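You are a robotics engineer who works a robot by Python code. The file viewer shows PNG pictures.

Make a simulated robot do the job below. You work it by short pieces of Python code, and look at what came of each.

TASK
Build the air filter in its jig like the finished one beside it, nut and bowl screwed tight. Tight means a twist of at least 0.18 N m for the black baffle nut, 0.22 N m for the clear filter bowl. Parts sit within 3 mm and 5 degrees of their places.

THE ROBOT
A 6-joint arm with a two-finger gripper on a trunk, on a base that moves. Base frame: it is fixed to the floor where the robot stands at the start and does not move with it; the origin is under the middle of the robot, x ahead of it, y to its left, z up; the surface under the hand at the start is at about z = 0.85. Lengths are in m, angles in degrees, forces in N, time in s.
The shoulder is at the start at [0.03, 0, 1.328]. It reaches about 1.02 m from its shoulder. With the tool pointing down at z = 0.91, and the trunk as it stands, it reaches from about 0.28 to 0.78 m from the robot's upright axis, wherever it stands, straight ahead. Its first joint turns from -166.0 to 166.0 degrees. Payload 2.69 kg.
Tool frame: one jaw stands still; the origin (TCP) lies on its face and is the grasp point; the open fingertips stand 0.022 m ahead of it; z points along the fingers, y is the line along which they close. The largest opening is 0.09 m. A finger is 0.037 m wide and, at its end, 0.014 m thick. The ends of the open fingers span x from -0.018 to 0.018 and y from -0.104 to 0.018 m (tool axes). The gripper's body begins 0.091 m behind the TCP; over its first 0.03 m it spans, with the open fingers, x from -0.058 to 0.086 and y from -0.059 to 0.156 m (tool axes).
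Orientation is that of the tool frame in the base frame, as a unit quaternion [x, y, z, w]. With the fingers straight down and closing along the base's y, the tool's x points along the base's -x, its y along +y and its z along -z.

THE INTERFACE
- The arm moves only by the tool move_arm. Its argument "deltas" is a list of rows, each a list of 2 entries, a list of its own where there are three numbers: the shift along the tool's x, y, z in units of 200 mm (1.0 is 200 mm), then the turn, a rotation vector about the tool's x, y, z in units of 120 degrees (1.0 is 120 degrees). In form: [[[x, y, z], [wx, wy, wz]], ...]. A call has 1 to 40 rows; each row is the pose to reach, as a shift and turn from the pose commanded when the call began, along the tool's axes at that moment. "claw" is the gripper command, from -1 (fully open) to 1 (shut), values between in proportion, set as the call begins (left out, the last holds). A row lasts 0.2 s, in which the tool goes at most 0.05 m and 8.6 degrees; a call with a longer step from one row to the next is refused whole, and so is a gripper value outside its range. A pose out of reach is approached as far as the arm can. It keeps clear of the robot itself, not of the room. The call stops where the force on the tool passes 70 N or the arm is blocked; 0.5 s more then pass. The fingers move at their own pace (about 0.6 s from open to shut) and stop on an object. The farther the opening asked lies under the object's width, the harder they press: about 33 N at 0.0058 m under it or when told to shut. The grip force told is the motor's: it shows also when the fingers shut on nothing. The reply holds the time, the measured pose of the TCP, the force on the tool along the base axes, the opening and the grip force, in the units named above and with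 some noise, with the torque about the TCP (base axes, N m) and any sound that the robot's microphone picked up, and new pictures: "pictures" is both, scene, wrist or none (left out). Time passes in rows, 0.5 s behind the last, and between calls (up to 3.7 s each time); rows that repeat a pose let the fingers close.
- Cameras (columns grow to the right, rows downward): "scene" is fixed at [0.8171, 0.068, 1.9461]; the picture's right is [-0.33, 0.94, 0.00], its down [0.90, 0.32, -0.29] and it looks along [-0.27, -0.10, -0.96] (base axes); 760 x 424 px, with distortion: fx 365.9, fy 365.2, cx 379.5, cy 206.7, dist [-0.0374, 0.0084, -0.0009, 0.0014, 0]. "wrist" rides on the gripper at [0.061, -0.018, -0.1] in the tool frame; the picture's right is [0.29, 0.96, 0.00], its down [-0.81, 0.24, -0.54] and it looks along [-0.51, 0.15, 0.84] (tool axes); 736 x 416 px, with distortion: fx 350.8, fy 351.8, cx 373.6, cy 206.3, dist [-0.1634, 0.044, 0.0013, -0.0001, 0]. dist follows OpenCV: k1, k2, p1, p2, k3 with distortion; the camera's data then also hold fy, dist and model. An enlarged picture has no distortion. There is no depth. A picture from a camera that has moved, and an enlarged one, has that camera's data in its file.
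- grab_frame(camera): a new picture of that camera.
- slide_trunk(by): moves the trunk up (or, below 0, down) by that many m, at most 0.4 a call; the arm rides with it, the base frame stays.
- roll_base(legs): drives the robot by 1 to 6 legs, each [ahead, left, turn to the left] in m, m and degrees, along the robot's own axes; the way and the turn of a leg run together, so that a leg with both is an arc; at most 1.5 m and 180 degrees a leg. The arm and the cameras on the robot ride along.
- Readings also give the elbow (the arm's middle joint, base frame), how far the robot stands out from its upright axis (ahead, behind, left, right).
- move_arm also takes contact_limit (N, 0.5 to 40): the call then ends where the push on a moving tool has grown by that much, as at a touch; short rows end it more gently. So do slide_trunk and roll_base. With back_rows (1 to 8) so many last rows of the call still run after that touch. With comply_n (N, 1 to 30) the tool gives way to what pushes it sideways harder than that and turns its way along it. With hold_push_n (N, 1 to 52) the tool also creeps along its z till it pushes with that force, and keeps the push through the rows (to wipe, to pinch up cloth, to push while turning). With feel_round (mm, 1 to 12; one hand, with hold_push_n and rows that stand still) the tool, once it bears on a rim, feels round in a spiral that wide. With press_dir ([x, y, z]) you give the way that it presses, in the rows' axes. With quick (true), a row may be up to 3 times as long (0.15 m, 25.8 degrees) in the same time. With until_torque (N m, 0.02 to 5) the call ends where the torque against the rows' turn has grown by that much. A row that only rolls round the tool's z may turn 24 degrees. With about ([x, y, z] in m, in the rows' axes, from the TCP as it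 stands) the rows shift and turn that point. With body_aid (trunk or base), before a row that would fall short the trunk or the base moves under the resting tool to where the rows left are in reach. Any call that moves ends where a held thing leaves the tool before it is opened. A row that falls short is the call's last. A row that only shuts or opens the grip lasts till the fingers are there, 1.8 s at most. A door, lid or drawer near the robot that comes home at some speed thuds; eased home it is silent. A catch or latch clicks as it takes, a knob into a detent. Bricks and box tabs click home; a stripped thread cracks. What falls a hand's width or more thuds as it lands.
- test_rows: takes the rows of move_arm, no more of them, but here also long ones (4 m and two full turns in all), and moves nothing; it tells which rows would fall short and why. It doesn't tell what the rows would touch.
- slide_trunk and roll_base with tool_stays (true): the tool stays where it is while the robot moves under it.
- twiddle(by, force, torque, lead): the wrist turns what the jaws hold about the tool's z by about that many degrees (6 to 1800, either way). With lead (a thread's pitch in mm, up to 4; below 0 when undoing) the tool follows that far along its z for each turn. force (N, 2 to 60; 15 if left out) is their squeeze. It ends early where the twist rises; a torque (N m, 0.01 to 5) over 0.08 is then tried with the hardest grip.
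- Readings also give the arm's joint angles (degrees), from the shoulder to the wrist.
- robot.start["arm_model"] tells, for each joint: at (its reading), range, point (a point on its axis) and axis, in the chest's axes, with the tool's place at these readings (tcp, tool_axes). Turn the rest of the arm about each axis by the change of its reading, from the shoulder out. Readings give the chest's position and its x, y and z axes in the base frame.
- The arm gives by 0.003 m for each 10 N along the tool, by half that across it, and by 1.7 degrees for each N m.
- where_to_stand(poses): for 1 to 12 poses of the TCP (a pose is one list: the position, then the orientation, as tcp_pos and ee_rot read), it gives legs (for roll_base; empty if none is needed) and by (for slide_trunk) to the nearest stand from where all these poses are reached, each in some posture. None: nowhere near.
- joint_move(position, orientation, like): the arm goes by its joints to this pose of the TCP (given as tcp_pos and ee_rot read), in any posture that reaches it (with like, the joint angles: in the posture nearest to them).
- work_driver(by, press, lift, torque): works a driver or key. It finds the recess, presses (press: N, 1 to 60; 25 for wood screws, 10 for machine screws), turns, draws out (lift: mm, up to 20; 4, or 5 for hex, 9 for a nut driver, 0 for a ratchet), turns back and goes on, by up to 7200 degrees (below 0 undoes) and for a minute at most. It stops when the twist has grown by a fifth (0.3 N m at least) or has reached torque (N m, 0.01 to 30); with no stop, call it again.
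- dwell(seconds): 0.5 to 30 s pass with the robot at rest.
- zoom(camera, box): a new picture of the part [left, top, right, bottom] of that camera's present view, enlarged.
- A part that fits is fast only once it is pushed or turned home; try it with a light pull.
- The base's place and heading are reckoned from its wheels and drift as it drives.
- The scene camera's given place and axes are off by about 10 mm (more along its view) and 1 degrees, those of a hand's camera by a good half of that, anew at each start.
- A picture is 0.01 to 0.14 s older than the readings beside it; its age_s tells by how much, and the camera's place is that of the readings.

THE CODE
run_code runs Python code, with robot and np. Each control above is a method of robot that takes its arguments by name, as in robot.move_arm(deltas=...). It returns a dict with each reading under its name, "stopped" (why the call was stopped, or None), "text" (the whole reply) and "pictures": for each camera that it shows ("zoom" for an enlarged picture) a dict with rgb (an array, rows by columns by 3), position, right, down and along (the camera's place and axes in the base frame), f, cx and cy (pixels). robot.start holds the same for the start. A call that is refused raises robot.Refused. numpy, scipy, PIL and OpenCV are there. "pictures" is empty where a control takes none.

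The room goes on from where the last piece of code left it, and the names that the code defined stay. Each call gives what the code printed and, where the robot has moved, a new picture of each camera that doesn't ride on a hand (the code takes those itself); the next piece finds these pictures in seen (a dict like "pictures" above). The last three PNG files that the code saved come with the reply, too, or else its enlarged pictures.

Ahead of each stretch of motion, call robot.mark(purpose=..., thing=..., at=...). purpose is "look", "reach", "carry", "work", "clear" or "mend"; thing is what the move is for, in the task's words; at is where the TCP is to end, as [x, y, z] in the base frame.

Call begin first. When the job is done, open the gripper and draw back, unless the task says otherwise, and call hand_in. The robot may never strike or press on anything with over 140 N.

Request:
begin()

```text
The code runs in /workdir/runs/start0.
t: 0.0
tcp_pos: [0.3226, -0.356, 1.1464]
ee_rot: [0.0, 1.0, 0.001, -0.001]
force: [0.0, -0.8, -0.5]
ft_torque: [0.04, -0.03, 0.01]
grip_width: 0.0899
finger_force: 0.1
joint angles: [50.6, 26.2, 0.0, 119.8, 0.0, 33.9, -50.6]
elbow: [0.1679, -0.1656, 1.6754]
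trunk travel left (down, up): [-0.397, 0.143]
robot x, y, heading: [0.0022, -0.0004, 0.0]
stands out: [0.395, 0.27, 0.27, 0.462]
chest position: [0.0032, -0.0029, 1.328]
chest axes: [[1.0, 0.0, -0.0019], [0.0, 1.0, 0.0019], [0.0019, -0.0019, 1.0]]
at 0 s; pictures: scene
```

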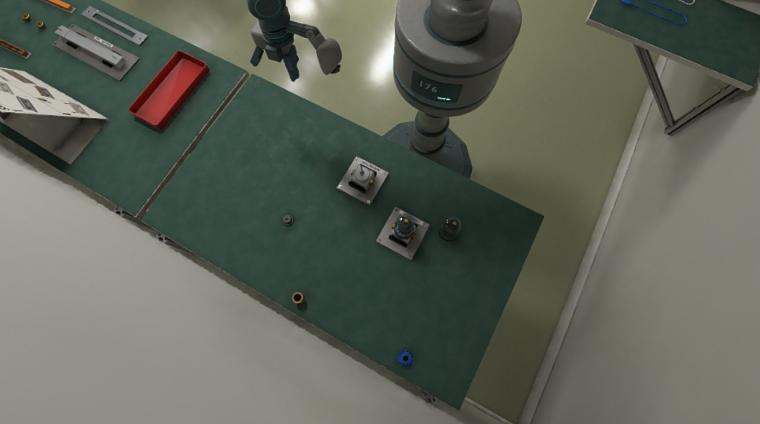

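```python
print(robot.start.keys())
print(robot.start['text'])
print(robot.start['arm_model'])
from PIL import Image
def sv(p,name):
    Image.fromarray(np.asarray(p['rgb']).astype(np.uint8)).save(name)
r=robot.zoom(camera='scene',box=[325,145,475,270]); print(r['text']); sv(r['pictures']['zoom'],'a.png')
print({k:v for k,v in r['pictures']['zoom'].items() if k!='rgb'}, r['pictures']['zoom']['rgb'].shape)
r=robot.zoom(camera='scene',box=[330,150,396,210]); sv(r['pictures']['zoom'],'b.png')
r=robot.zoom(camera='scene',box=[370,203,436,263]); sv(r['pictures']['zoom'],'c.png')
```

```text
dict_keys(['stopped', 'text', 't', 'tcp_pos', 'ee_rot', 'force', 'ft_torque', 'grip_width', 'finger_force', 'joint angles', 'elbow', 'trunk travel left (down, up)', 'robot x, y, heading', 'stands out', 'chest position', 'chest axes', 'pictures', 'arm_model'])
t: 0.0
tcp_pos: [0.3226, -0.356, 1.1464]
ee_rot: [0.0, 1.0, 0.001, -0.001]
force: [0.0, -0.8, -0.5]
ft_torque: [0.04, -0.03, 0.01]
grip_width: 0.0899
finger_force: 0.1
joint angles: [50.6, 26.2, 0.0, 119.8, 0.0, 33.9, -50.6]
elbow: [0.1679, -0.1656, 1.6754]
trunk travel left (down, up): [-0.397, 0.143]
robot x, y, heading: [0.0022, -0.0004, 0.0]
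stands out: [0.395, 0.27, 0.27, 0.462]
chest position: [0.0032, -0.0029, 1.328]
chest axes: [[1.0, 0.0, -0.0019], [0.0, 1.0, 0.0019], [0.0019, -0.0019, 1.0]]
{'at': [50.58, 26.24, 0.0, 119.78, 0.02, 33.9, -50.6], 'range': [[-164.0, 164.0], [-84.0, 118.0], [0.0, 0.0], [2.0, 147.0], [-164.0, 164.0], [-115.0, 115.0], [-172.0, 172.0]], 'point': [[0.0278, 0.0022, -0.1724], [0.0274, 0.0025, 0.0007], [0.0614, -0.0389, 0.11], [0.1632, -0.1628, 0.3476], [0.2267, -0.24, 0.2706], [0.3174, -0.3503, 0.0599], [0.3177, -0.3505, -0.0101]], 'axis': [[0.0019, -0.0019, -1.0], [0.7725, 0.635, 0.0003], [0.0, 0.0, 0.0], [0.7725, 0.635, 0.0003], [0.3565, -0.4333, -0.8277], [0.7727, 0.6348, 0.0005], [0.003, -0.0028, -1.0]], 'slides': [False, False, False, False, False, False, False], 'tcp': [0.3181, -0.351, -0.1781], 'tool_axes': [[-1.0, 0.0, -0.003], [0.0, 1.0, -0.0028], [0.003, -0.0028, -1.0]]}
3.36 times; it has an f, cx and cy of its own
{'position': array([0.8171, 0.068 , 1.9461]), 'right': array([-0.3306,  0.9438,  0.    ]), 'down': array([ 0.9035,  0.3164, -0.2892]), 'along': array([-0.2729, -0.0956, -0.9573]), 'f': 1228.5, 'cx': 310.8, 'cy': 207.8, 'age_s': 0.111} (422, 760, 3)
at 0 s; pictures: a.png, b.png, c.png
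```

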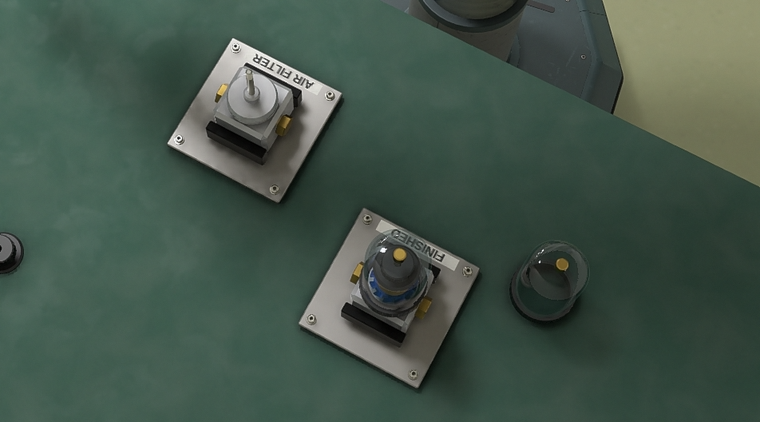

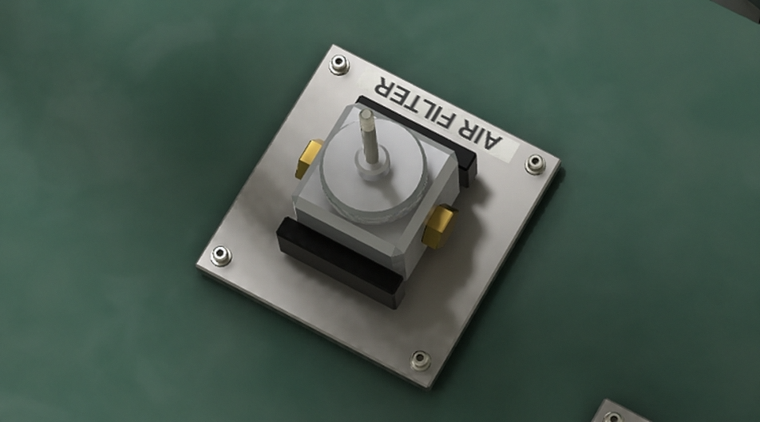

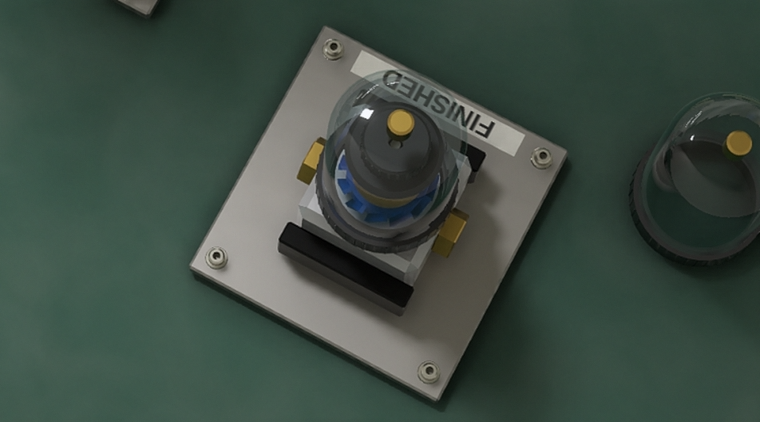

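```python
Z={}
def zs(name,u,v,h=30,cam='scene'):
    r=robot.zoom(camera=cam,box=[u-h,v-h,u+h,v+h]); Z[name]=r['pictures']['zoom']; return Z[name]
def crop(p,s=422):
    a=np.asarray(p['rgb']);H,W=a.shape[:2]
    return a[:,(W-s)//2:(W+s)//2]
for n,(u,v) in dict(nut=(288,219),elem=(298,298),blue=(405,358),bowl=(450,228),fin=(403,230),jig=(363,178)).items():
    p=zs(n,u,v,20); print(n,p['f'],p['cx'],p['cy'])
Image.fromarray(np.hstack([crop(Z[n]) for n in ['nut','elem','blue']]).astype(np.uint8)).save('a.png')
Image.fromarray(np.hstack([crop(Z[n]) for n in ['bowl','fin','jig']]).astype(np.uint8)).save('b.png')
r=robot.grab_frame(camera='wrist'); sv(r['pictures']['wrist'],'c.png'); print({k:v for k,v in r['pictures']['wrist'].items() if k!='rgb'})
```

```text
nut 3830.8 1342.1 80.6
elem 3790.0 1229.6 -742.7
blue 3766.0 116.1 -1361.8
bowl 3839.0 -360.5 -13.8
fin 3839.0 133.3 -34.6
jig 3847.3 553.8 513.4
{'position': array([ 0.2619, -0.3733,  1.2471]), 'right': array([-0.2895,  0.9572,  0.0024]), 'down': array([0.8081, 0.2431, 0.5365]), 'along': array([ 0.5129,  0.1573, -0.8439]), 'f': 350.8, 'cx': 373.6, 'cy': 206.3, 'fy': 351.8, 'dist': array([-1.634e-01,  4.400e-02,  1.300e-03, -1.000e-04,  0.000e+00]), 'model': 'radial', 'age_s': 0.03}
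at 0 s; pictures: a.png, b.png, c.png
```

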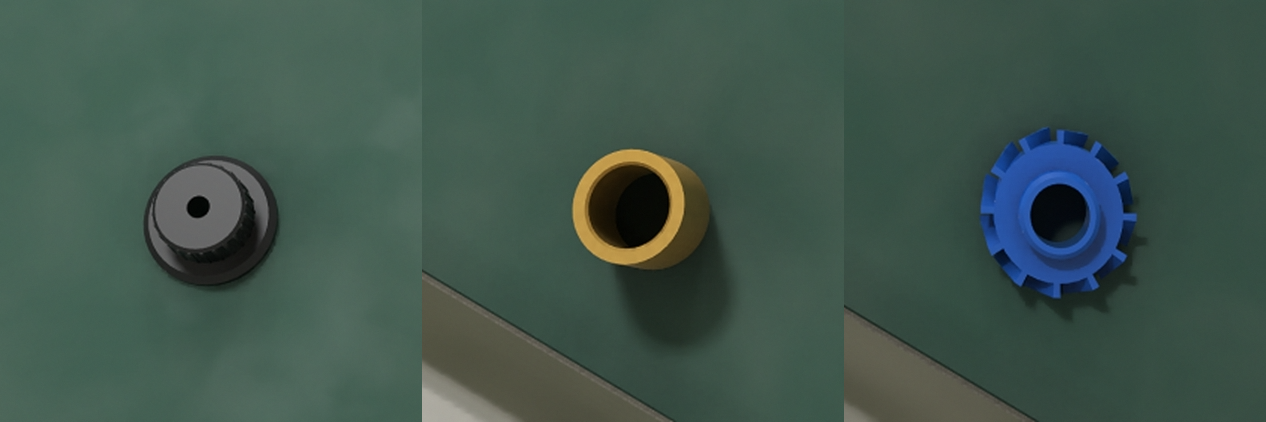

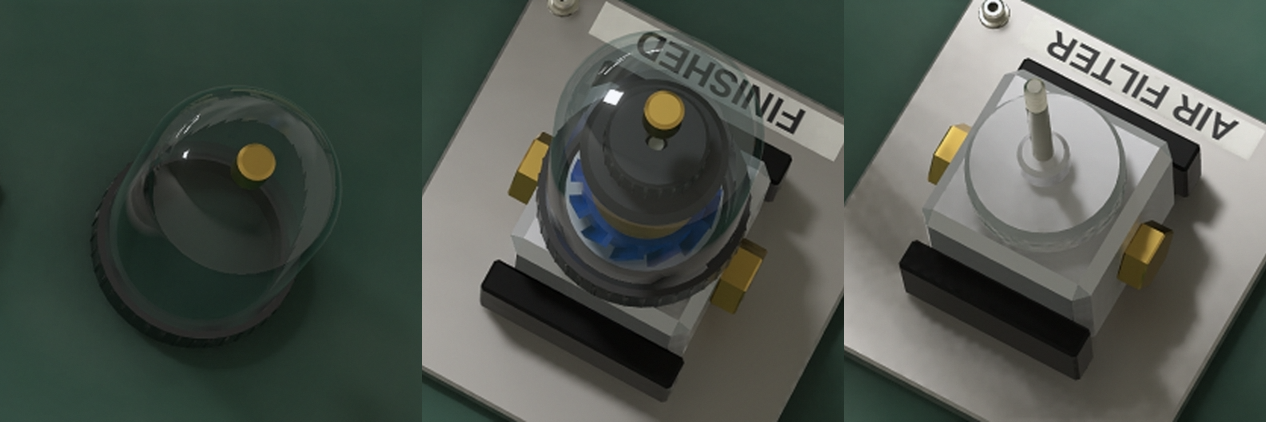

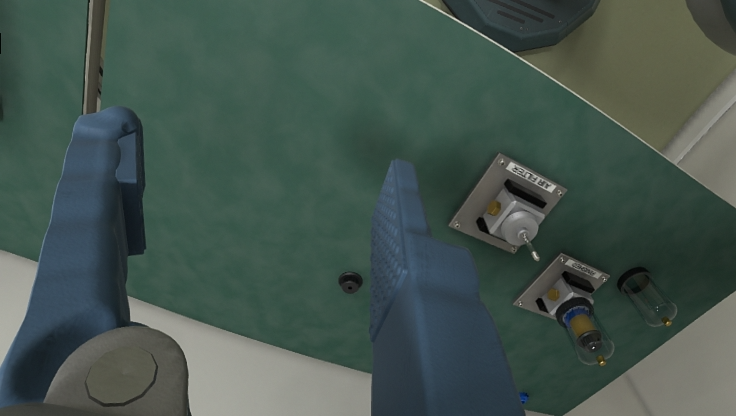

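```python
for n,(u,v,h) in dict(wfin=(578,320,50),wjig=(515,220,50),wbowl=(648,296,45),wnut=(350,282,35)).items():
    p=zs(n,u,v,h,'wrist'); print(n,{k:v for k,v in p.items() if k!='rgb'})
sv(Z['wfin'],'a.png');sv(Z['wjig'],'b.png')
Image.fromarray(np.hstack([crop(Z[n]) for n in ['wbowl','wnut']]).astype(np.uint8)).save('c.png')
```

```text
wfin {'position': array([ 0.2619, -0.3733,  1.2471]), 'right': array([-0.2895,  0.9572,  0.0024]), 'down': array([0.8081, 0.2431, 0.5365]), 'along': array([ 0.5129,  0.1573, -0.8439]), 'f': 1237.8, 'cx': -421.6, 'cy': -232.4, 'age_s': 0.03}
wjig {'position': array([ 0.2619, -0.3733,  1.2471]), 'right': array([-0.2895,  0.9572,  0.0024]), 'down': array([0.8081, 0.2431, 0.5365]), 'along': array([ 0.5129,  0.1573, -0.8439]), 'f': 1385.3, 'cx': -214.3, 'cy': 151.3, 'age_s': 0.03}
wbowl {'position': array([ 0.2619, -0.3733,  1.2471]), 'right': array([-0.2895,  0.9572,  0.0024]), 'down': array([0.8081, 0.2431, 0.5365]), 'along': array([ 0.5129,  0.1573, -0.8439]), 'f': 1360.6, 'cx': -830.1, 'cy': -185.6, 'age_s': 0.03}
wnut {'position': array([ 0.2619, -0.3733,  1.2471]), 'right': array([-0.2895,  0.9572,  0.0024]), 'down': array([0.8081, 0.2431, 0.5365]), 'along': array([ 0.5129,  0.1573, -0.8439]), 'f': 2029.9, 'cx': 507.4, 'cy': -235.3, 'age_s': 0.03}
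at 0 s; pictures: a.png, b.png, c.png
```

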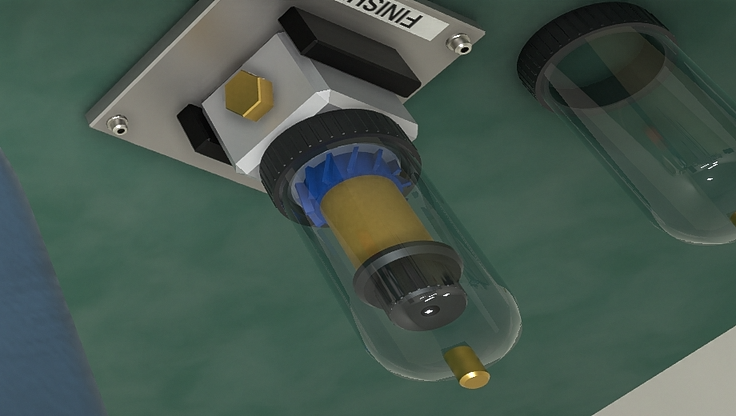

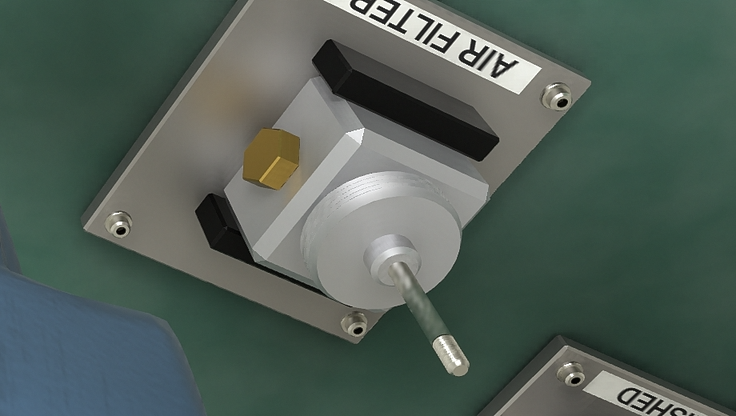

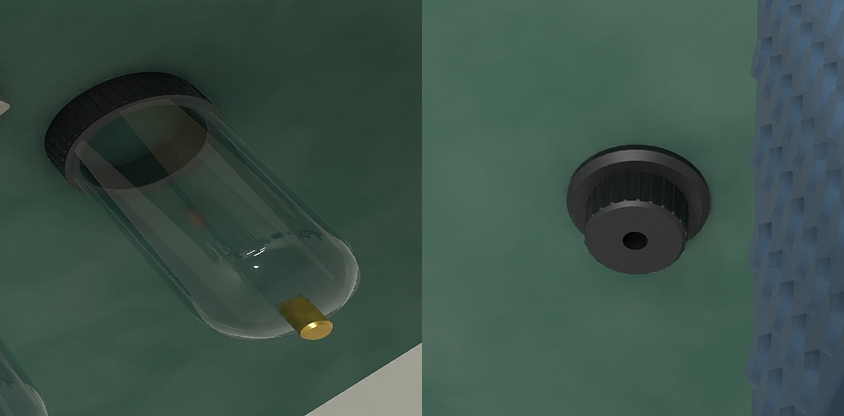

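```python
import cv2
from scipy.spatial.transform import Rotation as Rot
from scipy.optimize import least_squares
np.set_printoptions(precision=4,suppress=True,linewidth=150)
def ray(p,u,v):
    if 'dist' in p:
        K=np.array([[p['f'],0,p['cx']],[0,p['fy'],p['cy']],[0,0,1]])
        x,y=cv2.undistortPointsIter(np.array([[[u,v]]],float),K,np.array(p['dist']),None,None,(3,100,1e-10))[0,0]
    else:
        x=(u-p['cx'])/p['f'];y=(v-p['cy'])/p['f']
    d=np.array(p['along'])+x*np.array(p['right'])+y*np.array(p['down'])
    return np.array(p['position']),d/np.linalg.norm(d)
def onz(p,u,v,z):
    o,d=ray(p,u,v); return o+d*(z-o[2])/d[2]
def tri(rs):
    A=np.zeros((3,3));b=np.zeros(3)
    for o,d in rs:
        M=np.eye(3)-np.outer(d,d);A+=M;b+=M@o
    x=np.linalg.solve(A,b)
    return x,[round(float(np.linalg.norm(np.cross(x-o,d))),4) for o,d in rs]
o=169 # crop offset scene
print('stud top',tri([ray(Z['jig'],1035-844+o,88),ray(Z['wjig'],458,368)]))
print('stud base',tri([ray(Z['jig'],1043-844+o,153),ray(Z['wjig'],396,267)]))
print('fin drain',tri([ray(Z['fin'],664-422+o,109),ray(Z['wfin'],474,380)]))
print('fin nut',tri([ray(Z['fin'],656-422+o,140),ray(Z['wfin'],430,310)]))
print('bowl drain',tri([ray(Z['bowl'],256+o,161),ray(Z['wbowl'],316+157,330)]))
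print('nut top',tri([ray(Z['nut'],198+o,207),ray(Z['wnut'],635-422+157,240)]))
print('elem',onz(Z['elem'],628-422+o,206,0.885),'blue',onz(Z['blue'],1060-844+o,213,0.86))
r=robot.grab_frame(camera='wrist')
p=zs('wblue',522,398,18,'wrist'); sv(p,'a.png')
p=zs('wfin2',576,318,30,'wrist'); sv(p,'b.png')
p=zs('wjig2',522,235,32,'wrist'); sv(p,'c.png')
```

```text
stud top (array([ 0.4437, -0.1242,  0.9656]), [0.0052, 0.0052])
stud base (array([ 0.4442, -0.1238,  0.9203]), [0.0051, 0.0051])
fin drain (array([0.5632, 0.0499, 0.9981]), [0.0046, 0.0046])
fin nut (array([0.5639, 0.0504, 0.9706]), [0.004, 0.004])
bowl drain (array([0.5136, 0.1802, 0.9473]), [0.0053, 0.0053])
nut top (array([ 0.6404, -0.2945,  0.8701]), [0.0004, 0.0004])
elem [ 0.8458 -0.1682  0.885 ] blue [0.899  0.1729 0.86  ]
at 0 s; pictures: a.png, b.png, c.png
```

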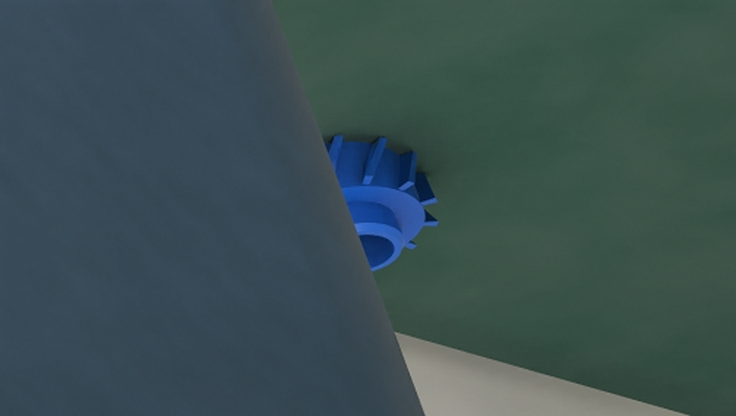

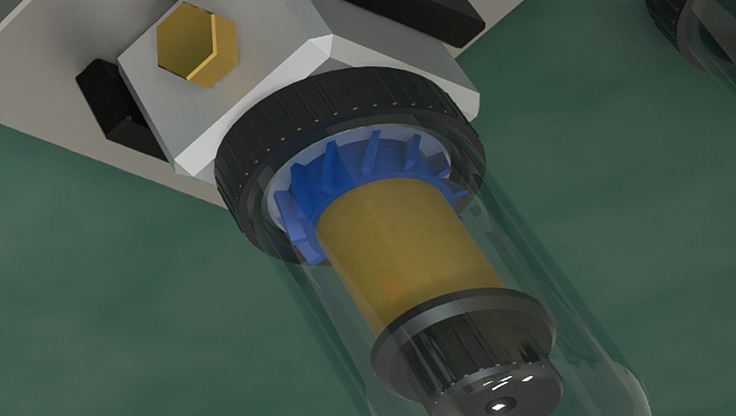

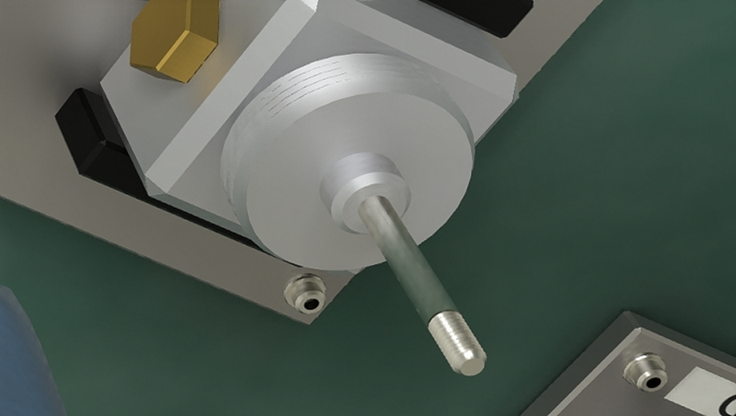

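```python
p=zs('grip',295,45,45); sv(p,'a.png')
r=robot.zoom(camera='scene',box=[340,0,580,230]); sv(r['pictures']['zoom'],'b.png'); Z['body']=r['pictures']['zoom']
S=robot.grab_frame(camera='scene')['pictures']['scene']
for uv in [(250,73),(543,216),(461,409),(143,218)]:
    print(uv,onz(S,*uv,0.85))
W0=robot.grab_frame(camera='wrist')['pictures']['wrist']
for uv in [(420,0),(560,80),(735,222)]:
    print(uv,onz(W0,*uv,0.85))
r=robot.zoom(camera='wrist',box=[0,90,480,416]); sv(r['pictures']['zoom'],'c.png')
q=[0,1,0,0]
poses=[[0.899,0.195,0.875]+q,[0.846,-0.152,0.89]+q,[0.64,-0.28,0.88]+q,[0.514,0.206,0.92]+q,[0.444,-0.1,0.93]+q,[0.444,-0.1,1.07]+q]
print(robot.where_to_stand(poses=poses)['text'])
```

```text
(250, 73) [ 0.1876 -0.641   0.85  ]
(543, 216) [0.3648 0.4504 0.85  ]
(461, 409) [0.9737 0.3564 0.85  ]
(143, 218) [ 0.7869 -0.7331  0.85  ]
(420, 0) [ 0.2507 -0.3261  0.85  ]
(560, 80) [ 0.2754 -0.1427  0.85  ]
(735, 222) [0.3617 0.2717 0.85  ]
legs: [[0.225, 0.15, 0.0]]
by: 0.0
at 0 s; pictures: scene, a.png, b.png, c.png
```

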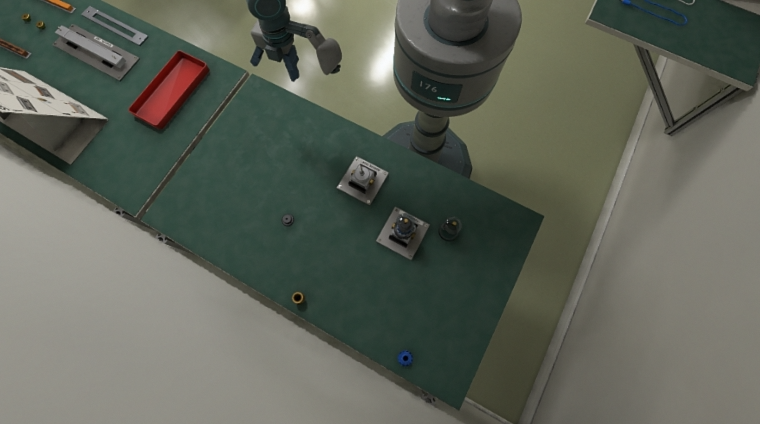

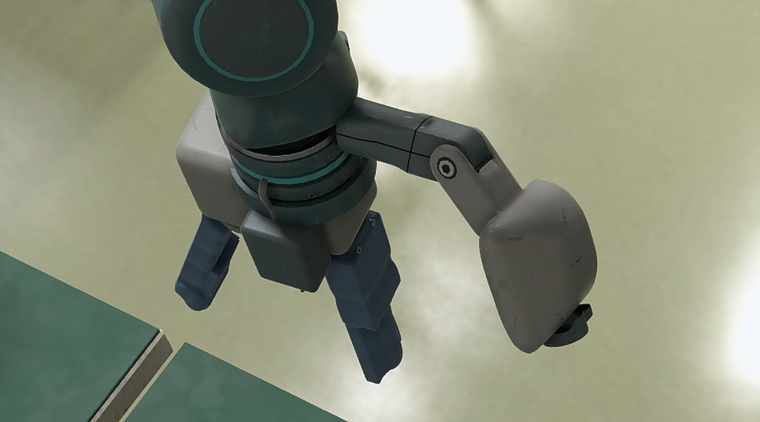

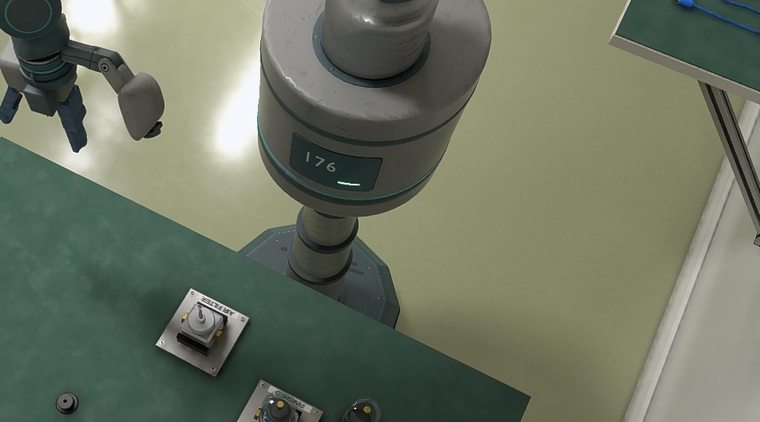

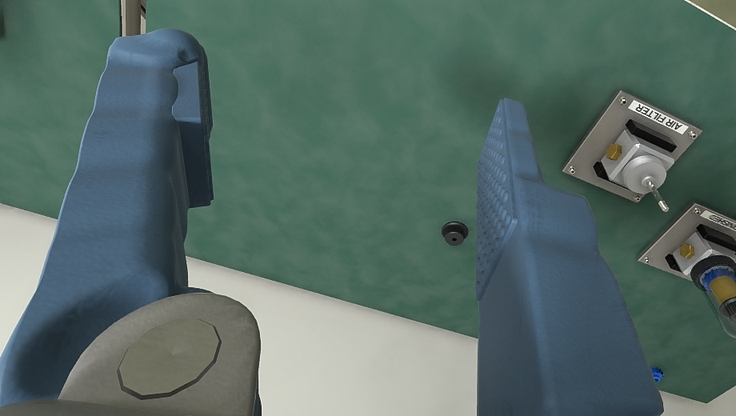

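```python
B=Z['body']
def axd(p,u,v,c=(0,0)):
    o,d=ray(p,u,v); dd=d[:2]; t=-((o[:2]-c)@dd)/(dd@dd); x=o+t*d; return x,np.linalg.norm(x[:2]-c)
for uv in [(258,115),(261,45),(490,50),(445,160),(297,228),(357,240),(288,265),(348,280)]:
    print(uv,axd(B,*uv))
def hitcyl(p,u,v,R,c=(0,0)):
    o,d=ray(p,u,v); oo=o[:2]-c; a=d[:2]@d[:2]; b=2*oo@d[:2]; cc=oo@oo-R*R; t=(-b-np.sqrt(b*b-4*a*cc))/2/a; return o+t*d
for uv in [(345,216),(355,135)]: print(hitcyl(B,*uv,0.165))
print(onz(B,400,310,0.25),onz(B,240,250,0.25))
for P in poses:
    print(P[:3],robot.where_to_stand(poses=[P])['text'].replace('\n',' '))
print(robot.where_to_stand(poses=[poses[0],poses[1]])['text'])
```

```text
(258, 115) (array([ 0.0442, -0.1539,  0.9423]), np.float64(0.1601492478432704))
(261, 45) (array([ 0.0448, -0.1551,  1.1063]), np.float64(0.16146815402589398))
(490, 50) (array([0.0237, 0.1752, 1.1906]), np.float64(0.17681629322711692))
(445, 160) (array([0.0287, 0.1882, 0.9477]), np.float64(0.19041287700356577))
(297, 228) (array([ 0.0077, -0.0518,  0.5384]), np.float64(0.05231356385556232))
(357, 240) (array([0.0028, 0.0928, 0.5586]), np.float64(0.09279834543519326))
(288, 265) (array([ 0.0089, -0.0574,  0.3418]), np.float64(0.058089686827988755))
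(348, 280) (array([0.0051, 0.1068, 0.3558]), np.float64(0.10695364556168095))
[0.1563 0.0528 0.8876]
[0.162  0.0314 1.1137]
[-0.009   0.2716  0.25  ] [-0.037  -0.2087  0.25  ]
[0.899, 0.195, 0.875] legs: [[0.225, 0.15, 0.0]] by: 0.0
[0.846, -0.152, 0.89] legs: [[0.225, 0.075, 0.0]] by: 0.0
[0.64, -0.28, 0.88] legs: [[0.075, -0.075, 0.0]] by: 0.0
[0.514, 0.206, 0.92] legs: [] by: 0.0
[0.444, -0.1, 0.93] legs: [] by: 0.0
[0.444, -0.1, 1.07] legs: [] by: 0.0
legs: [[0.225, 0.075, 0.0]]
by: 0.0
at 0 s; pictures: scene
```

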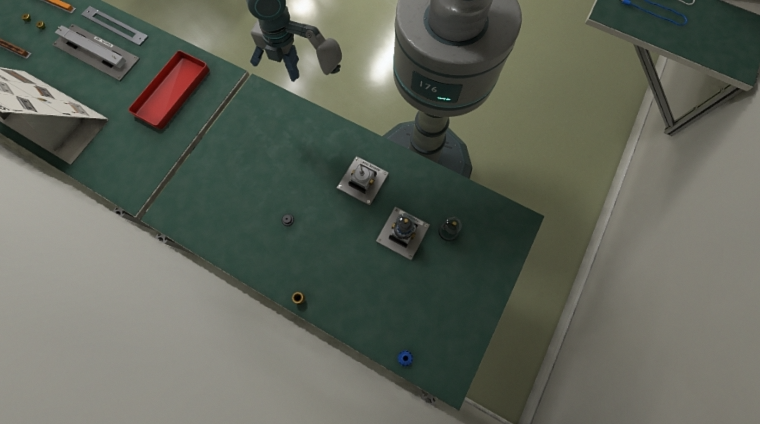

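```python
last=robot.start
def cur():
    return np.array(last['tcp_pos'],float),Rot.from_quat(last['ee_rot'])
RD=Rot.from_quat([0,1,0,0])
def down(yaw): return Rot.from_euler('z',yaw,degrees=True)*RD
def row(p0,R0,p,R):
    return [list(map(float,R0.inv().apply(np.array(p)-p0)/0.2)),list(map(float,(R0.inv()*R).as_rotvec(degrees=True)/120))]
p0,R0=cur()
for r_ in [0.70,0.73,0.75,0.77,0.79]:
    for a in [0,-25]:
        t=robot.test_rows(deltas=[row(p0,R0,[r_*np.cos(np.radians(a)),r_*np.sin(np.radians(a)),0.875],down(0))])
        print(r_,a,t['text'].replace('\n',' | '))
print(t.keys())
r=robot.zoom(camera='wrist',box=[400,0,736,190]); sv(r['pictures']['zoom'],'a.png'); Z['wb']=r['pictures']['zoom']
r=robot.zoom(camera='scene',box=[385,60,505,150]); sv(r['pictures']['zoom'],'b.png'); Z['body2']=r['pictures']['zoom']
```

```text
0.7 0 every row is in reach
0.7 -25 every row is in reach
0.73 0 every row is in reach
0.73 -25 every row is in reach
0.75 0 every row is in reach
0.75 -25 every row is in reach
0.77 0 every row is in reach
0.77 -25 every row is in reach
0.79 0 would fall short: row 1 (row 1: the arm is stretched; short by 0.003 m and 0.0 degrees; the last pose is in reach with the trunk moved by -0.05 m; with body_aid the robot looks for a place from which the rows are in reach)
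0.79 -25 would fall short: row 1 (row 1: the arm is stretched; short by 0.008 m and 0.0 degrees; the last pose is in reach with the trunk moved by -0.05 m; with body_aid the robot looks for a place from which the rows are in reach)
dict_keys(['stopped', 'text', 'would fall short', 'pictures'])
at 0 s; pictures: scene, a.png, b.png
```

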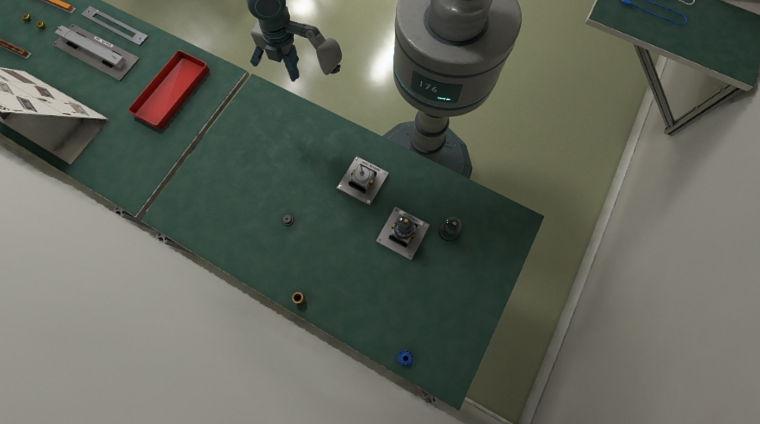

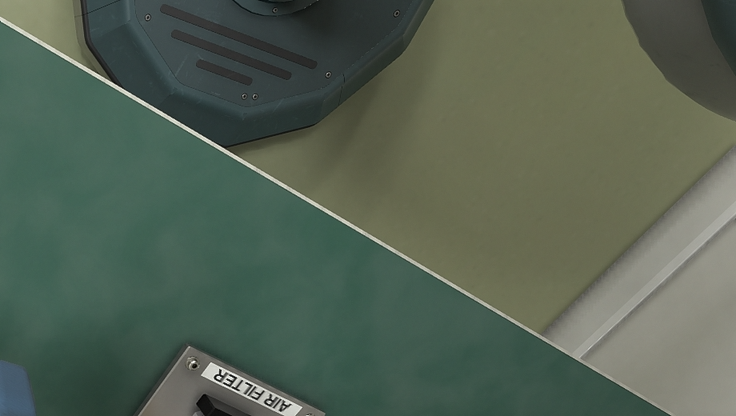

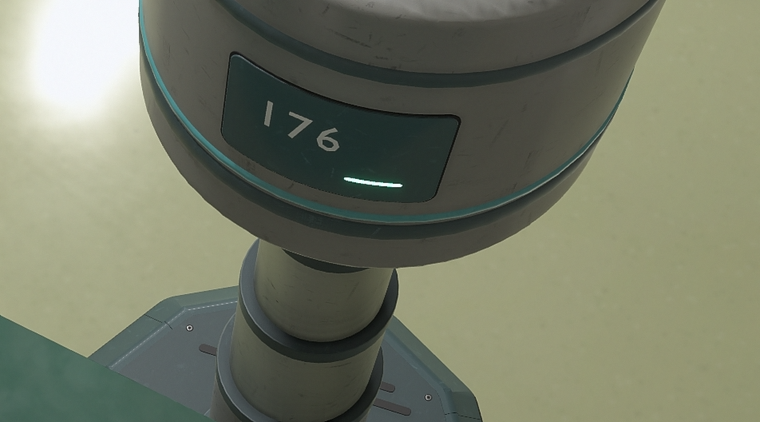

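```python
for R_ in [0.155,0.165,0.175]:
    print(R_,[hitcyl(Z['wb'],*uv,R_).round(3) for uv in [(623,0),(640,45),(690,95),(735,120)]])
    print('  ',[hitcyl(Z['body2'],*uv,R_,np.array([0,0.012])).round(3) for uv in [(200,198),(300,254),(380,267),(480,250),(560,198)]])
t=robot.test_rows(deltas=[row(p0,R0,[0.3,-0.24,0.93],down(0))]);print(t['text'])
for yaw in range(-180,181,30):
    t=robot.test_rows(deltas=[row(p0,R0,[0.3,-0.26,1.0],down(yaw/2)),row(p0,R0,[0.3,-0.26,0.95],down(yaw*0.999))]);print(yaw,t['text'][:150])
```

```text
code6:8: RuntimeWarning: invalid value encountered in sqrt
  o,d=ray(p,u,v); oo=o[:2]-c; a=d[:2]@d[:2]; b=2*oo@d[:2]; cc=oo@oo-R*R; t=(-b-np.sqrt(b*b-4*a*cc))/2/a; return o+t*d
0.155 [array([ 0.147, -0.05 ,  0.85 ]), array([ 0.155, -0.008,  0.831]), array([nan, nan, nan]), array([nan, nan, nan])]
   [array([ 0.127, -0.077,  0.863]), array([0.155, 0.007, 0.876]), array([0.146, 0.064, 0.876]), array([0.103, 0.128, 0.866]), array([nan, nan, nan])]
0.165 [array([ 0.152, -0.064,  0.868]), array([ 0.162, -0.032,  0.858]), array([nan, nan, nan]), array([nan, nan, nan])]
   [array([ 0.141, -0.074,  0.885]), array([0.165, 0.008, 0.892]), array([0.157, 0.064, 0.893]), array([0.119, 0.127, 0.89 ]), array([0.039, 0.172, 0.862])]
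0.175 [array([ 0.157, -0.078,  0.884]), array([ 0.167, -0.051,  0.88 ]), array([ 0.175, -0.001,  0.871]), array([nan, nan, nan])]
   [array([ 0.154, -0.071,  0.905]), array([0.175, 0.008, 0.908]), array([0.167, 0.064, 0.909]), array([0.133, 0.126, 0.912]), array([0.082, 0.167, 0.922])]
every row is in reach
-180 every row is in reach
-150 every row is in reach
-120 every row is in reach
-90 every row is in reach
-60 every row is in reach
-30 every row is in reach
0 every row is in reach
30 every row is in reach
60 every row is in reach
90 every row is in reach
120 every row is in reach
150 every row is in reach
180 every row is in reach
at 0 s; pictures: scene
```

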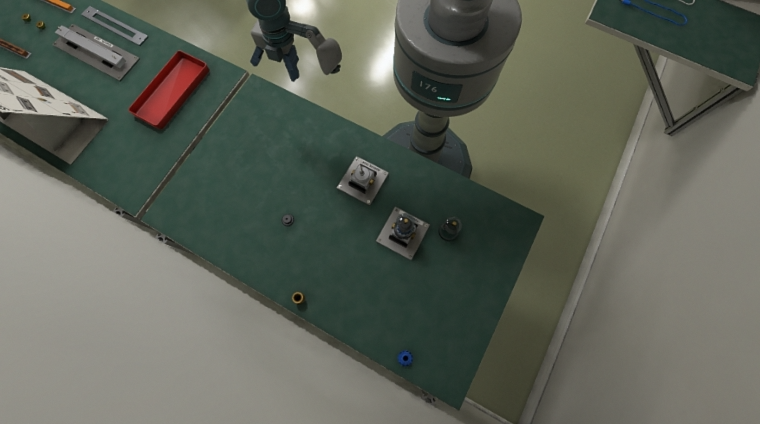

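```python
def Rwc(p): 
    M=np.array([p['right'],p['down'],p['along']],float).T
    U,_,Vt=np.linalg.svd(M); return U@Vt
CAL={'scene':np.zeros(6),'wrist':np.zeros(6)}
def camof(p): return 'scene' if p['position'][2]>1.9 else 'wrist'
def pose(p,cal=None):
    c=CAL[camof(p)] if cal is None else cal
    R=Rwc(p); return np.array(p['position'])+R@c[:3], R@Rot.from_rotvec(c[3:]).as_matrix()
def proj(p,X,cal=None):
    o,R=pose(p,cal); Y=(np.atleast_2d(X)-o)@R; x=Y[:,0]/Y[:,2]; y=Y[:,1]/Y[:,2]
    fy=p['f']
    if 'dist' in p:
        k1,k2,p1,p2,k3=p['dist']; r2=x*x+y*y; g=1+k1*r2+k2*r2*r2+k3*r2**3
        x,y=x*g+2*p1*x*y+p2*(r2+2*x*x), y*g+p1*(r2+2*y*y)+2*p2*x*y; fy=p['fy']
    out=np.c_[x*p['f']+p['cx'],y*fy+p['cy']]
    return out[0] if np.ndim(X)==1 else out
def ray(p,u,v):
    if 'dist' in p:
        K=np.array([[p['f'],0,p['cx']],[0,p['fy'],p['cy']],[0,0,1]])
        x,y=cv2.undistortPointsIter(np.array([[[u,v]]],float),K,np.array(p['dist']),None,None,(3,100,1e-10))[0,0]
    else:
        x=(u-p['cx'])/p['f'];y=(v-p['cy'])/p['f']
    o,R=pose(p); d=R@np.array([x,y,1.]); return o,d/np.linalg.norm(d)
def zat(full,X,size,hmin=12):
    cam=camof(full); u,v=proj(full,X); o,R=pose(full); dep=(np.array(X)-o)@R[:,2]
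    H,W=full['rgb'].shape[:2]
    if dep<=0.02 or not(3<u<W-3 and 3<v<H-3): return None
    h=max(hmin,size/2/dep*full['f'])
    b=[max(0,u-h),max(0,v-h),min(W,u+h),min(H,v+h)]
    return robot.zoom(camera=cam,box=[int(round(k)) for k in b])['pictures']['zoom']
def patch(p,uv,s=100,k=2,marks=()):
    a=np.asarray(p['rgb']).astype(np.uint8)
    M=np.array([[k,0,s*k-k*uv[0]],[0,k,s*k-k*uv[1]]],float)
    b=cv2.warpAffine(a,M,(int(2*s*k),int(2*s*k)),flags=cv2.INTER_CUBIC)
    for m in marks:
        q_=M@np.r_[m,1]; cv2.drawMarker(b,(int(round(q_[0])),int(round(q_[1]))),(255,0,0),cv2.MARKER_CROSS,9,1)
    return b
def darkblob(p,X,rad,search,thr=None):
    # dark socket centre near the projection of X
    o,R=pose(p); dep=(np.array(X)-o)@R[:,2]; s=p['f']/dep
    uv=proj(p,X); g=np.asarray(p['rgb']).astype(np.float32).mean(2); g=cv2.GaussianBlur(g,(0,0),0.7)
    sg=rad*s*0.75
    resp=cv2.GaussianBlur(g,(0,0),sg*2.2)-cv2.GaussianBlur(g,(0,0),sg*0.7)
    yy,xx=np.mgrid[:g.shape[0],:g.shape[1]]
    resp[(xx-uv[0])**2+(yy-uv[1])**2>(search*s)**2]=-1e9
    y,x=np.unravel_index(resp.argmax(),resp.shape)
    d2=(xx-x)**2+(yy-y)**2
    lo=g[d2<(rad*s)**2].min(); hi=np.percentile(g[d2<(rad*s*2)**2],75)
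    m=((g<lo+0.45*(hi-lo))&(d2<(rad*s*2)**2)).astype(np.uint8)
    n,lab=cv2.connectedComponents(m); k=lab[y,x]
    if k==0: return None
    return np.array([xx[lab==k].mean(),yy[lab==k].mean()]),resp.max(),np.sqrt((lab==k).sum()/np.pi)/s
zz=robot.zoom(camera='scene',box=[325,145,475,270])['pictures']['zoom']
PT={}
for n,uv in dict(j0=(236,47),j1=(330,95),j2=(274,189),j3=(179,139),f0=(368,219),f1=(468,272),f2=(413,374),f3=(311,319)).items():
    PT[n]=onz(zz,*uv,0.862)
print(PT)
OBS=[]
def observe(full,names,search,ep,save='a.png'):
    tiles=[];out=[]
    for n in names:
        p=zat(full,PT[n],2.4*search+0.01)
        if p is None: continue
        b=darkblob(p,PT[n],0.0015 if n[0] in 'jf' else 0.003,search)
        if b is None: print(n,'none'); continue
        o,R=pose(p); s=p['f']/((PT[n]-o)@R[:,2])
        print(n,'off mm',((b[0]-proj(p,PT[n]))/s*1000).round(2),'resp',round(float(b[1])),'rad',round(b[2]*1000,2))
        t=patch(p,b[0],0.01*s,90/(0.01*s),[b[0]]); t=cv2.resize(t,(180,180)); cv2.putText(t,n,(3,15),0,0.5,(255,255,0),1); tiles.append(t)
        out.append((n,{k:v for k,v in p.items() if k!='rgb'},b[0],ep))
    if tiles: Image.fromarray(np.hstack(tiles)).save(save)
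    return out
PT['nut']=np.array([0.6404,-0.2945,0.8701])
oS=observe(S,list(PT),0.005,1,'a.png')
oW=observe(W0,list(PT),0.022,0,'b.png')
```

```text
{'j0': array([ 0.3796, -0.1613,  0.862 ]), 'j1': array([ 0.3966, -0.06  ,  0.862 ]), 'j2': array([ 0.5021, -0.0784,  0.862 ]), 'j3': array([ 0.4853, -0.1792,  0.862 ]), 'f0': array([0.5008, 0.0129, 0.862 ]), 'f1': array([0.5183, 0.1145, 0.862 ]), 'f2': array([0.6232, 0.096 , 0.862 ]), 'f3': array([ 0.6063, -0.0056,  0.862 ])}
j0 off mm [-0.6  -0.96] resp 98 rad 1.5
j1 off mm [-0.36 -1.21] resp 86 rad 1.47
j2 off mm [ 0.31 -1.01] resp 45 rad 1.55
j3 off mm [-0.47 -1.12] resp 88 rad 1.55
f0 off mm [-0.6  -1.48] resp 50 rad 1.48
f1 off mm [-0.08 -2.09] resp 46 rad 1.49
f2 off mm [ 0.35 -1.  ] resp 48 rad 1.53
f3 off mm [ 0.08 -1.09] resp 68 rad 1.53
nut off mm [ 0.37 -0.2 ] resp 67 rad 3.23
j0 off mm [ 6.56 13.33] resp 67 rad 1.94
j1 off mm [-11.42   6.15] resp 64 rad 1.5
j2 off mm [-7.38  4.73] resp 53 rad 1.4
j3 off mm [-6.47  5.85] resp 66 rad 1.45
f0 off mm [-9.83  3.66] resp 66 rad 1.41
f1 off mm [-10.01   2.37] resp 46 rad 1.4
f2 off mm [-19.38  -4.65] resp 21 rad 2.49
f3 off mm [-6.09  3.05] resp 64 rad 1.34
nut off mm [-0.58  0.13] resp 30 rad 2.69
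at 0 s; pictures: a.png, b.png
```

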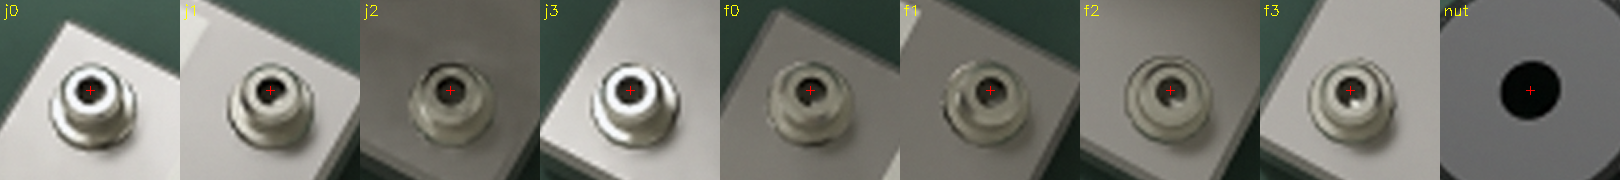

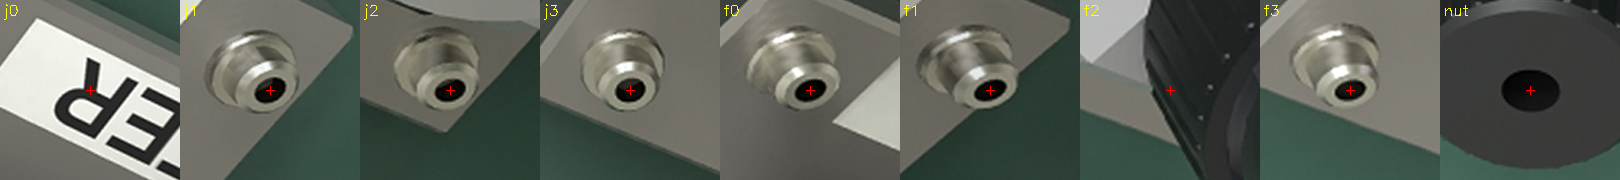

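```python
def nr(p): return {k:v for k,v in p.items() if k!='rgb'}
OBS=oS+[o_ for o_ in oW if o_[0] not in('j0','f2')]
OBS+=[('stud',nr(Z['jig']),np.array([1035-844+169,87.]),1),('stud',nr(Z['wjig2']),np.array([472.,367.]),0),
      ('dF',nr(Z['fin']),np.array([664-422+169,109.]),1),('dF',nr(Z['wfin']),np.array([474.5,380.]),0),
      ('dB',nr(Z['bowl']),np.array([256.5+169,161.]),1),('dB',nr(Z['wbowl']),np.array([316.5+157,330.]),0)]
PT.update(stud=np.array([0.4437,-0.1242,0.9656]),dF=np.array([0.5632,0.0499,0.9981]),dB=np.array([0.5136,0.1802,0.9473]))
ODO=np.zeros(3)
def BA(odo=1e-5,verbose=True):
    global ODO
    names=sorted(set(o_[0] for o_ in OBS))
    x0=np.r_[CAL['scene'],CAL['wrist'],ODO,np.concatenate([PT[n] for n in names])]
    def res(x,det=False):
        c={'scene':x[:6],'wrist':x[6:12]}; P={n:x[15+3*i:18+3*i] for i,n in enumerate(names)}
        r=[];D=[]
        for n,p,uv,ep in OBS:
            X=P[n]
            if ep==0: X=Rot.from_rotvec([0,0,x[14]]).apply(X)+[x[12],x[13],0]
            e=(proj(p,X,c[camof(p)])-uv)/p['f']*np.linalg.norm(X-p['position'])
            r+=list(e/0.0004); D.append((n,camof(p),ep,(e*1000).round(2)))
        r+=list(x[:3]/[0.008,0.008,0.014])+list(x[3:6]/np.radians(0.8))+list(x[6:9]/[0.005,0.005,0.008])+list(x[9:12]/np.radians(0.5))
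        r+=list(x[12:15]/[odo,odo,odo*2])
        zs_=np.array([P[n][2] for n in names if n[0] in 'jf' and len(n)==2]); r+=list((zs_-zs_.mean())/0.0003)+[(zs_.mean()-0.862)/0.006]
        for i,n in enumerate(names): r+=list((P[n]-x0[15+3*i:18+3*i])/0.1)
        return D if det else np.array(r)
    s=least_squares(res,x0,x_scale=0.001,loss='soft_l1',f_scale=2)
    x=s.x; CAL['scene']=x[:6];CAL['wrist']=x[6:12];ODO=x[12:15]
    sd=np.sqrt(np.diag(np.linalg.inv(s.jac.T@s.jac)))
    for i,n in enumerate(names): PT[n]=x[15+3*i:18+3*i]
    print('scene',x[:3]*1000,np.degrees(x[3:6]));print('wrist',x[6:9]*1000,np.degrees(x[9:12]),'sd',sd[6:9]*1000,np.degrees(sd[9:12]));print('odo',ODO)
    for i,n in enumerate(names): print(n,PT[n],(sd[15+3*i:18+3*i]*1000).round(1))
    D=res(x,True); print('rms',np.sqrt(np.mean([d[3]**2 for d in D])),[d for d in D if np.abs(d[3]).max()>0.9])
BA()
e=[onz(S,250,73,0.85),onz(S,543,216,0.85),onz(Z['wb'],0,15,0.85),onz(Z['wb'],670,412,0.85)];print(e)
t_=e[1]-e[0];t_/=np.linalg.norm(t_);n_=np.array([t_[1],-t_[0],0]);print(n_,[x@n_ for x in e])
el=onz(Z['elem'],628-422+169,206,0.885);bl=onz(Z['blue'],1060-844+169,213,0.865)
print(el,el@n_,el@t_,bl,bl@n_,bl@t_)
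for uv in [(139,20),(141,80),(664,5),(633,75)]: print(axd(Z['body2'],*uv))
```

```text
scene [-0.9934  5.4999 11.1702] [ 0.1076 -0.2231 -0.4187]
wrist [ 0.4497  0.0226 -9.0977] [ 0.4495 -0.2312 -0.0724] sd [4.5698 4.4805 6.4045] [0.2355 0.2736 0.3333]
odo [0. 0. 0.]
dB [0.5128 0.177  0.9469] [6.1 7.3 4.8]
dF [0.5639 0.0487 0.9977] [5.8 6.1 4.6]
f0 [0.5041 0.0073 0.861 ] [5.7 6.1 5.2]
f1 [0.5199 0.1083 0.861 ] [6.  7.  5.2]
f2 [0.6249 0.0916 0.861 ] [6.4 6.9 5.2]
f3 [ 0.6089 -0.0093  0.8611] [6.1 6.1 5.2]
j0 [ 0.3858 -0.1662  0.861 ] [5.5 5.2 5.2]
j1 [ 0.4014 -0.0656  0.8609] [5.5 5.6 5.2]
j2 [ 0.5062 -0.0822  0.861 ] [5.6 5.5 5.2]
j3 [ 0.4904 -0.183   0.861 ] [5.5 5.1 5.2]
nut [ 0.6448 -0.2965  0.8637] [6.  5.2 5.2]
stud [ 0.4457 -0.1244  0.9638] [5.3 5.  4.6]
rms 0.05984829305684651 []
[array([ 0.2   , -0.6422,  0.85  ]), array([0.3678, 0.4398, 0.85  ]), array([ 0.2372, -0.3551,  0.85  ]), array([0.3227, 0.1838, 0.85  ])]
[ 0.9882 -0.1533  0.    ] [np.float64(0.2960571672076106), np.float64(0.2960571672076106), np.float64(0.28888354084796947), np.float64(0.2906950847789801)]
[ 0.8483 -0.1679  0.885 ] 0.8639649457916481 -0.035845466338798836 [0.8977 0.1693 0.865 ] 0.8611869843313995 0.3048709479093045
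(array([ 0.0488, -0.163 ,  0.9193]), np.float64(0.170115368453591))
(array([ 0.0469, -0.1595,  0.8509]), np.float64(0.16630139030565688))
(array([0.0224, 0.1716, 1.0444]), np.float64(0.17309295470382116))
(array([0.0231, 0.1736, 0.9771]), np.float64(0.17509170790268197))
at 0 s; pictures: none, as the robot has not moved
```

```python
def show(r):
    global last
    last=r; print(r['text'])
robot.mark(purpose='reach',thing='blue vane ring',at=[0.443,-0.246,1.146])
show(robot.roll_base(legs=[[0.12,0.11,0]]))
S=robot.grab_frame(camera='scene')['pictures']['scene']
W1=robot.grab_frame(camera='wrist')['pictures']['wrist']; sv(W1,'a.png')
p0,R0=cur()
tip=p0+R0.apply([0,0.003,0.018])
Z['tipS']=zat(S,tip,0.05); Z['tipW']=zat(W1,tip,0.05)
Image.fromarray(np.hstack([Z['tipS']['rgb'][:416],Z['tipW']['rgb']]).astype(np.uint8)).save('b.png')
FE=['j0','j1','j2','j3','f0','f1','f2','f3','nut']
o1=observe(W1,FE,0.009,1,'c.png')
```

```text
t: 2.0
tcp_pos: [0.4391, -0.2481, 1.1466]
ee_rot: [0.004, 1.0, 0.0, -0.001]
force: [-0.4, 0.3, -0.3]
ft_torque: [0.03, 0.02, 0.01]
grip_width: 0.0899
finger_force: 0.0
joint angles: [50.6, 26.2, 0.0, 119.8, 0.0, 34.0, -50.6]
elbow: [0.2834, -0.0579, 1.6748]
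trunk travel left (down, up): [-0.397, 0.143]
robot x, y, heading: [0.1195, 0.1107, -0.3]
stands out: [0.395, 0.27, 0.27, 0.463]
chest position: [0.1208, 0.1066, 1.3276]
chest axes: [[1.0, -0.0075, -0.0018], [0.0075, 1.0, 0.0019], [0.0018, -0.0019, 1.0]]
j0 off mm [-1.58 -4.28] resp 45 rad 1.54
j1 off mm [-0.93 -3.36] resp 59 rad 1.72
j2 off mm [-1.31 -2.78] resp 50 rad 1.62
j3 off mm [-1.83 -3.12] resp 49 rad 1.51
f0 off mm [-0.9  -2.57] resp 68 rad 1.6
f1 off mm [-0.72 -2.38] resp 66 rad 1.55
f2 off mm [-0.73 -2.87] resp 16 rad 2.37
f3 off mm [-1.21 -2.19] resp 69 rad 1.5
nut off mm [-2.5  -2.64] resp 31 rad 3.04
at 2 s; pictures: scene, a.png, b.png, c.png
```

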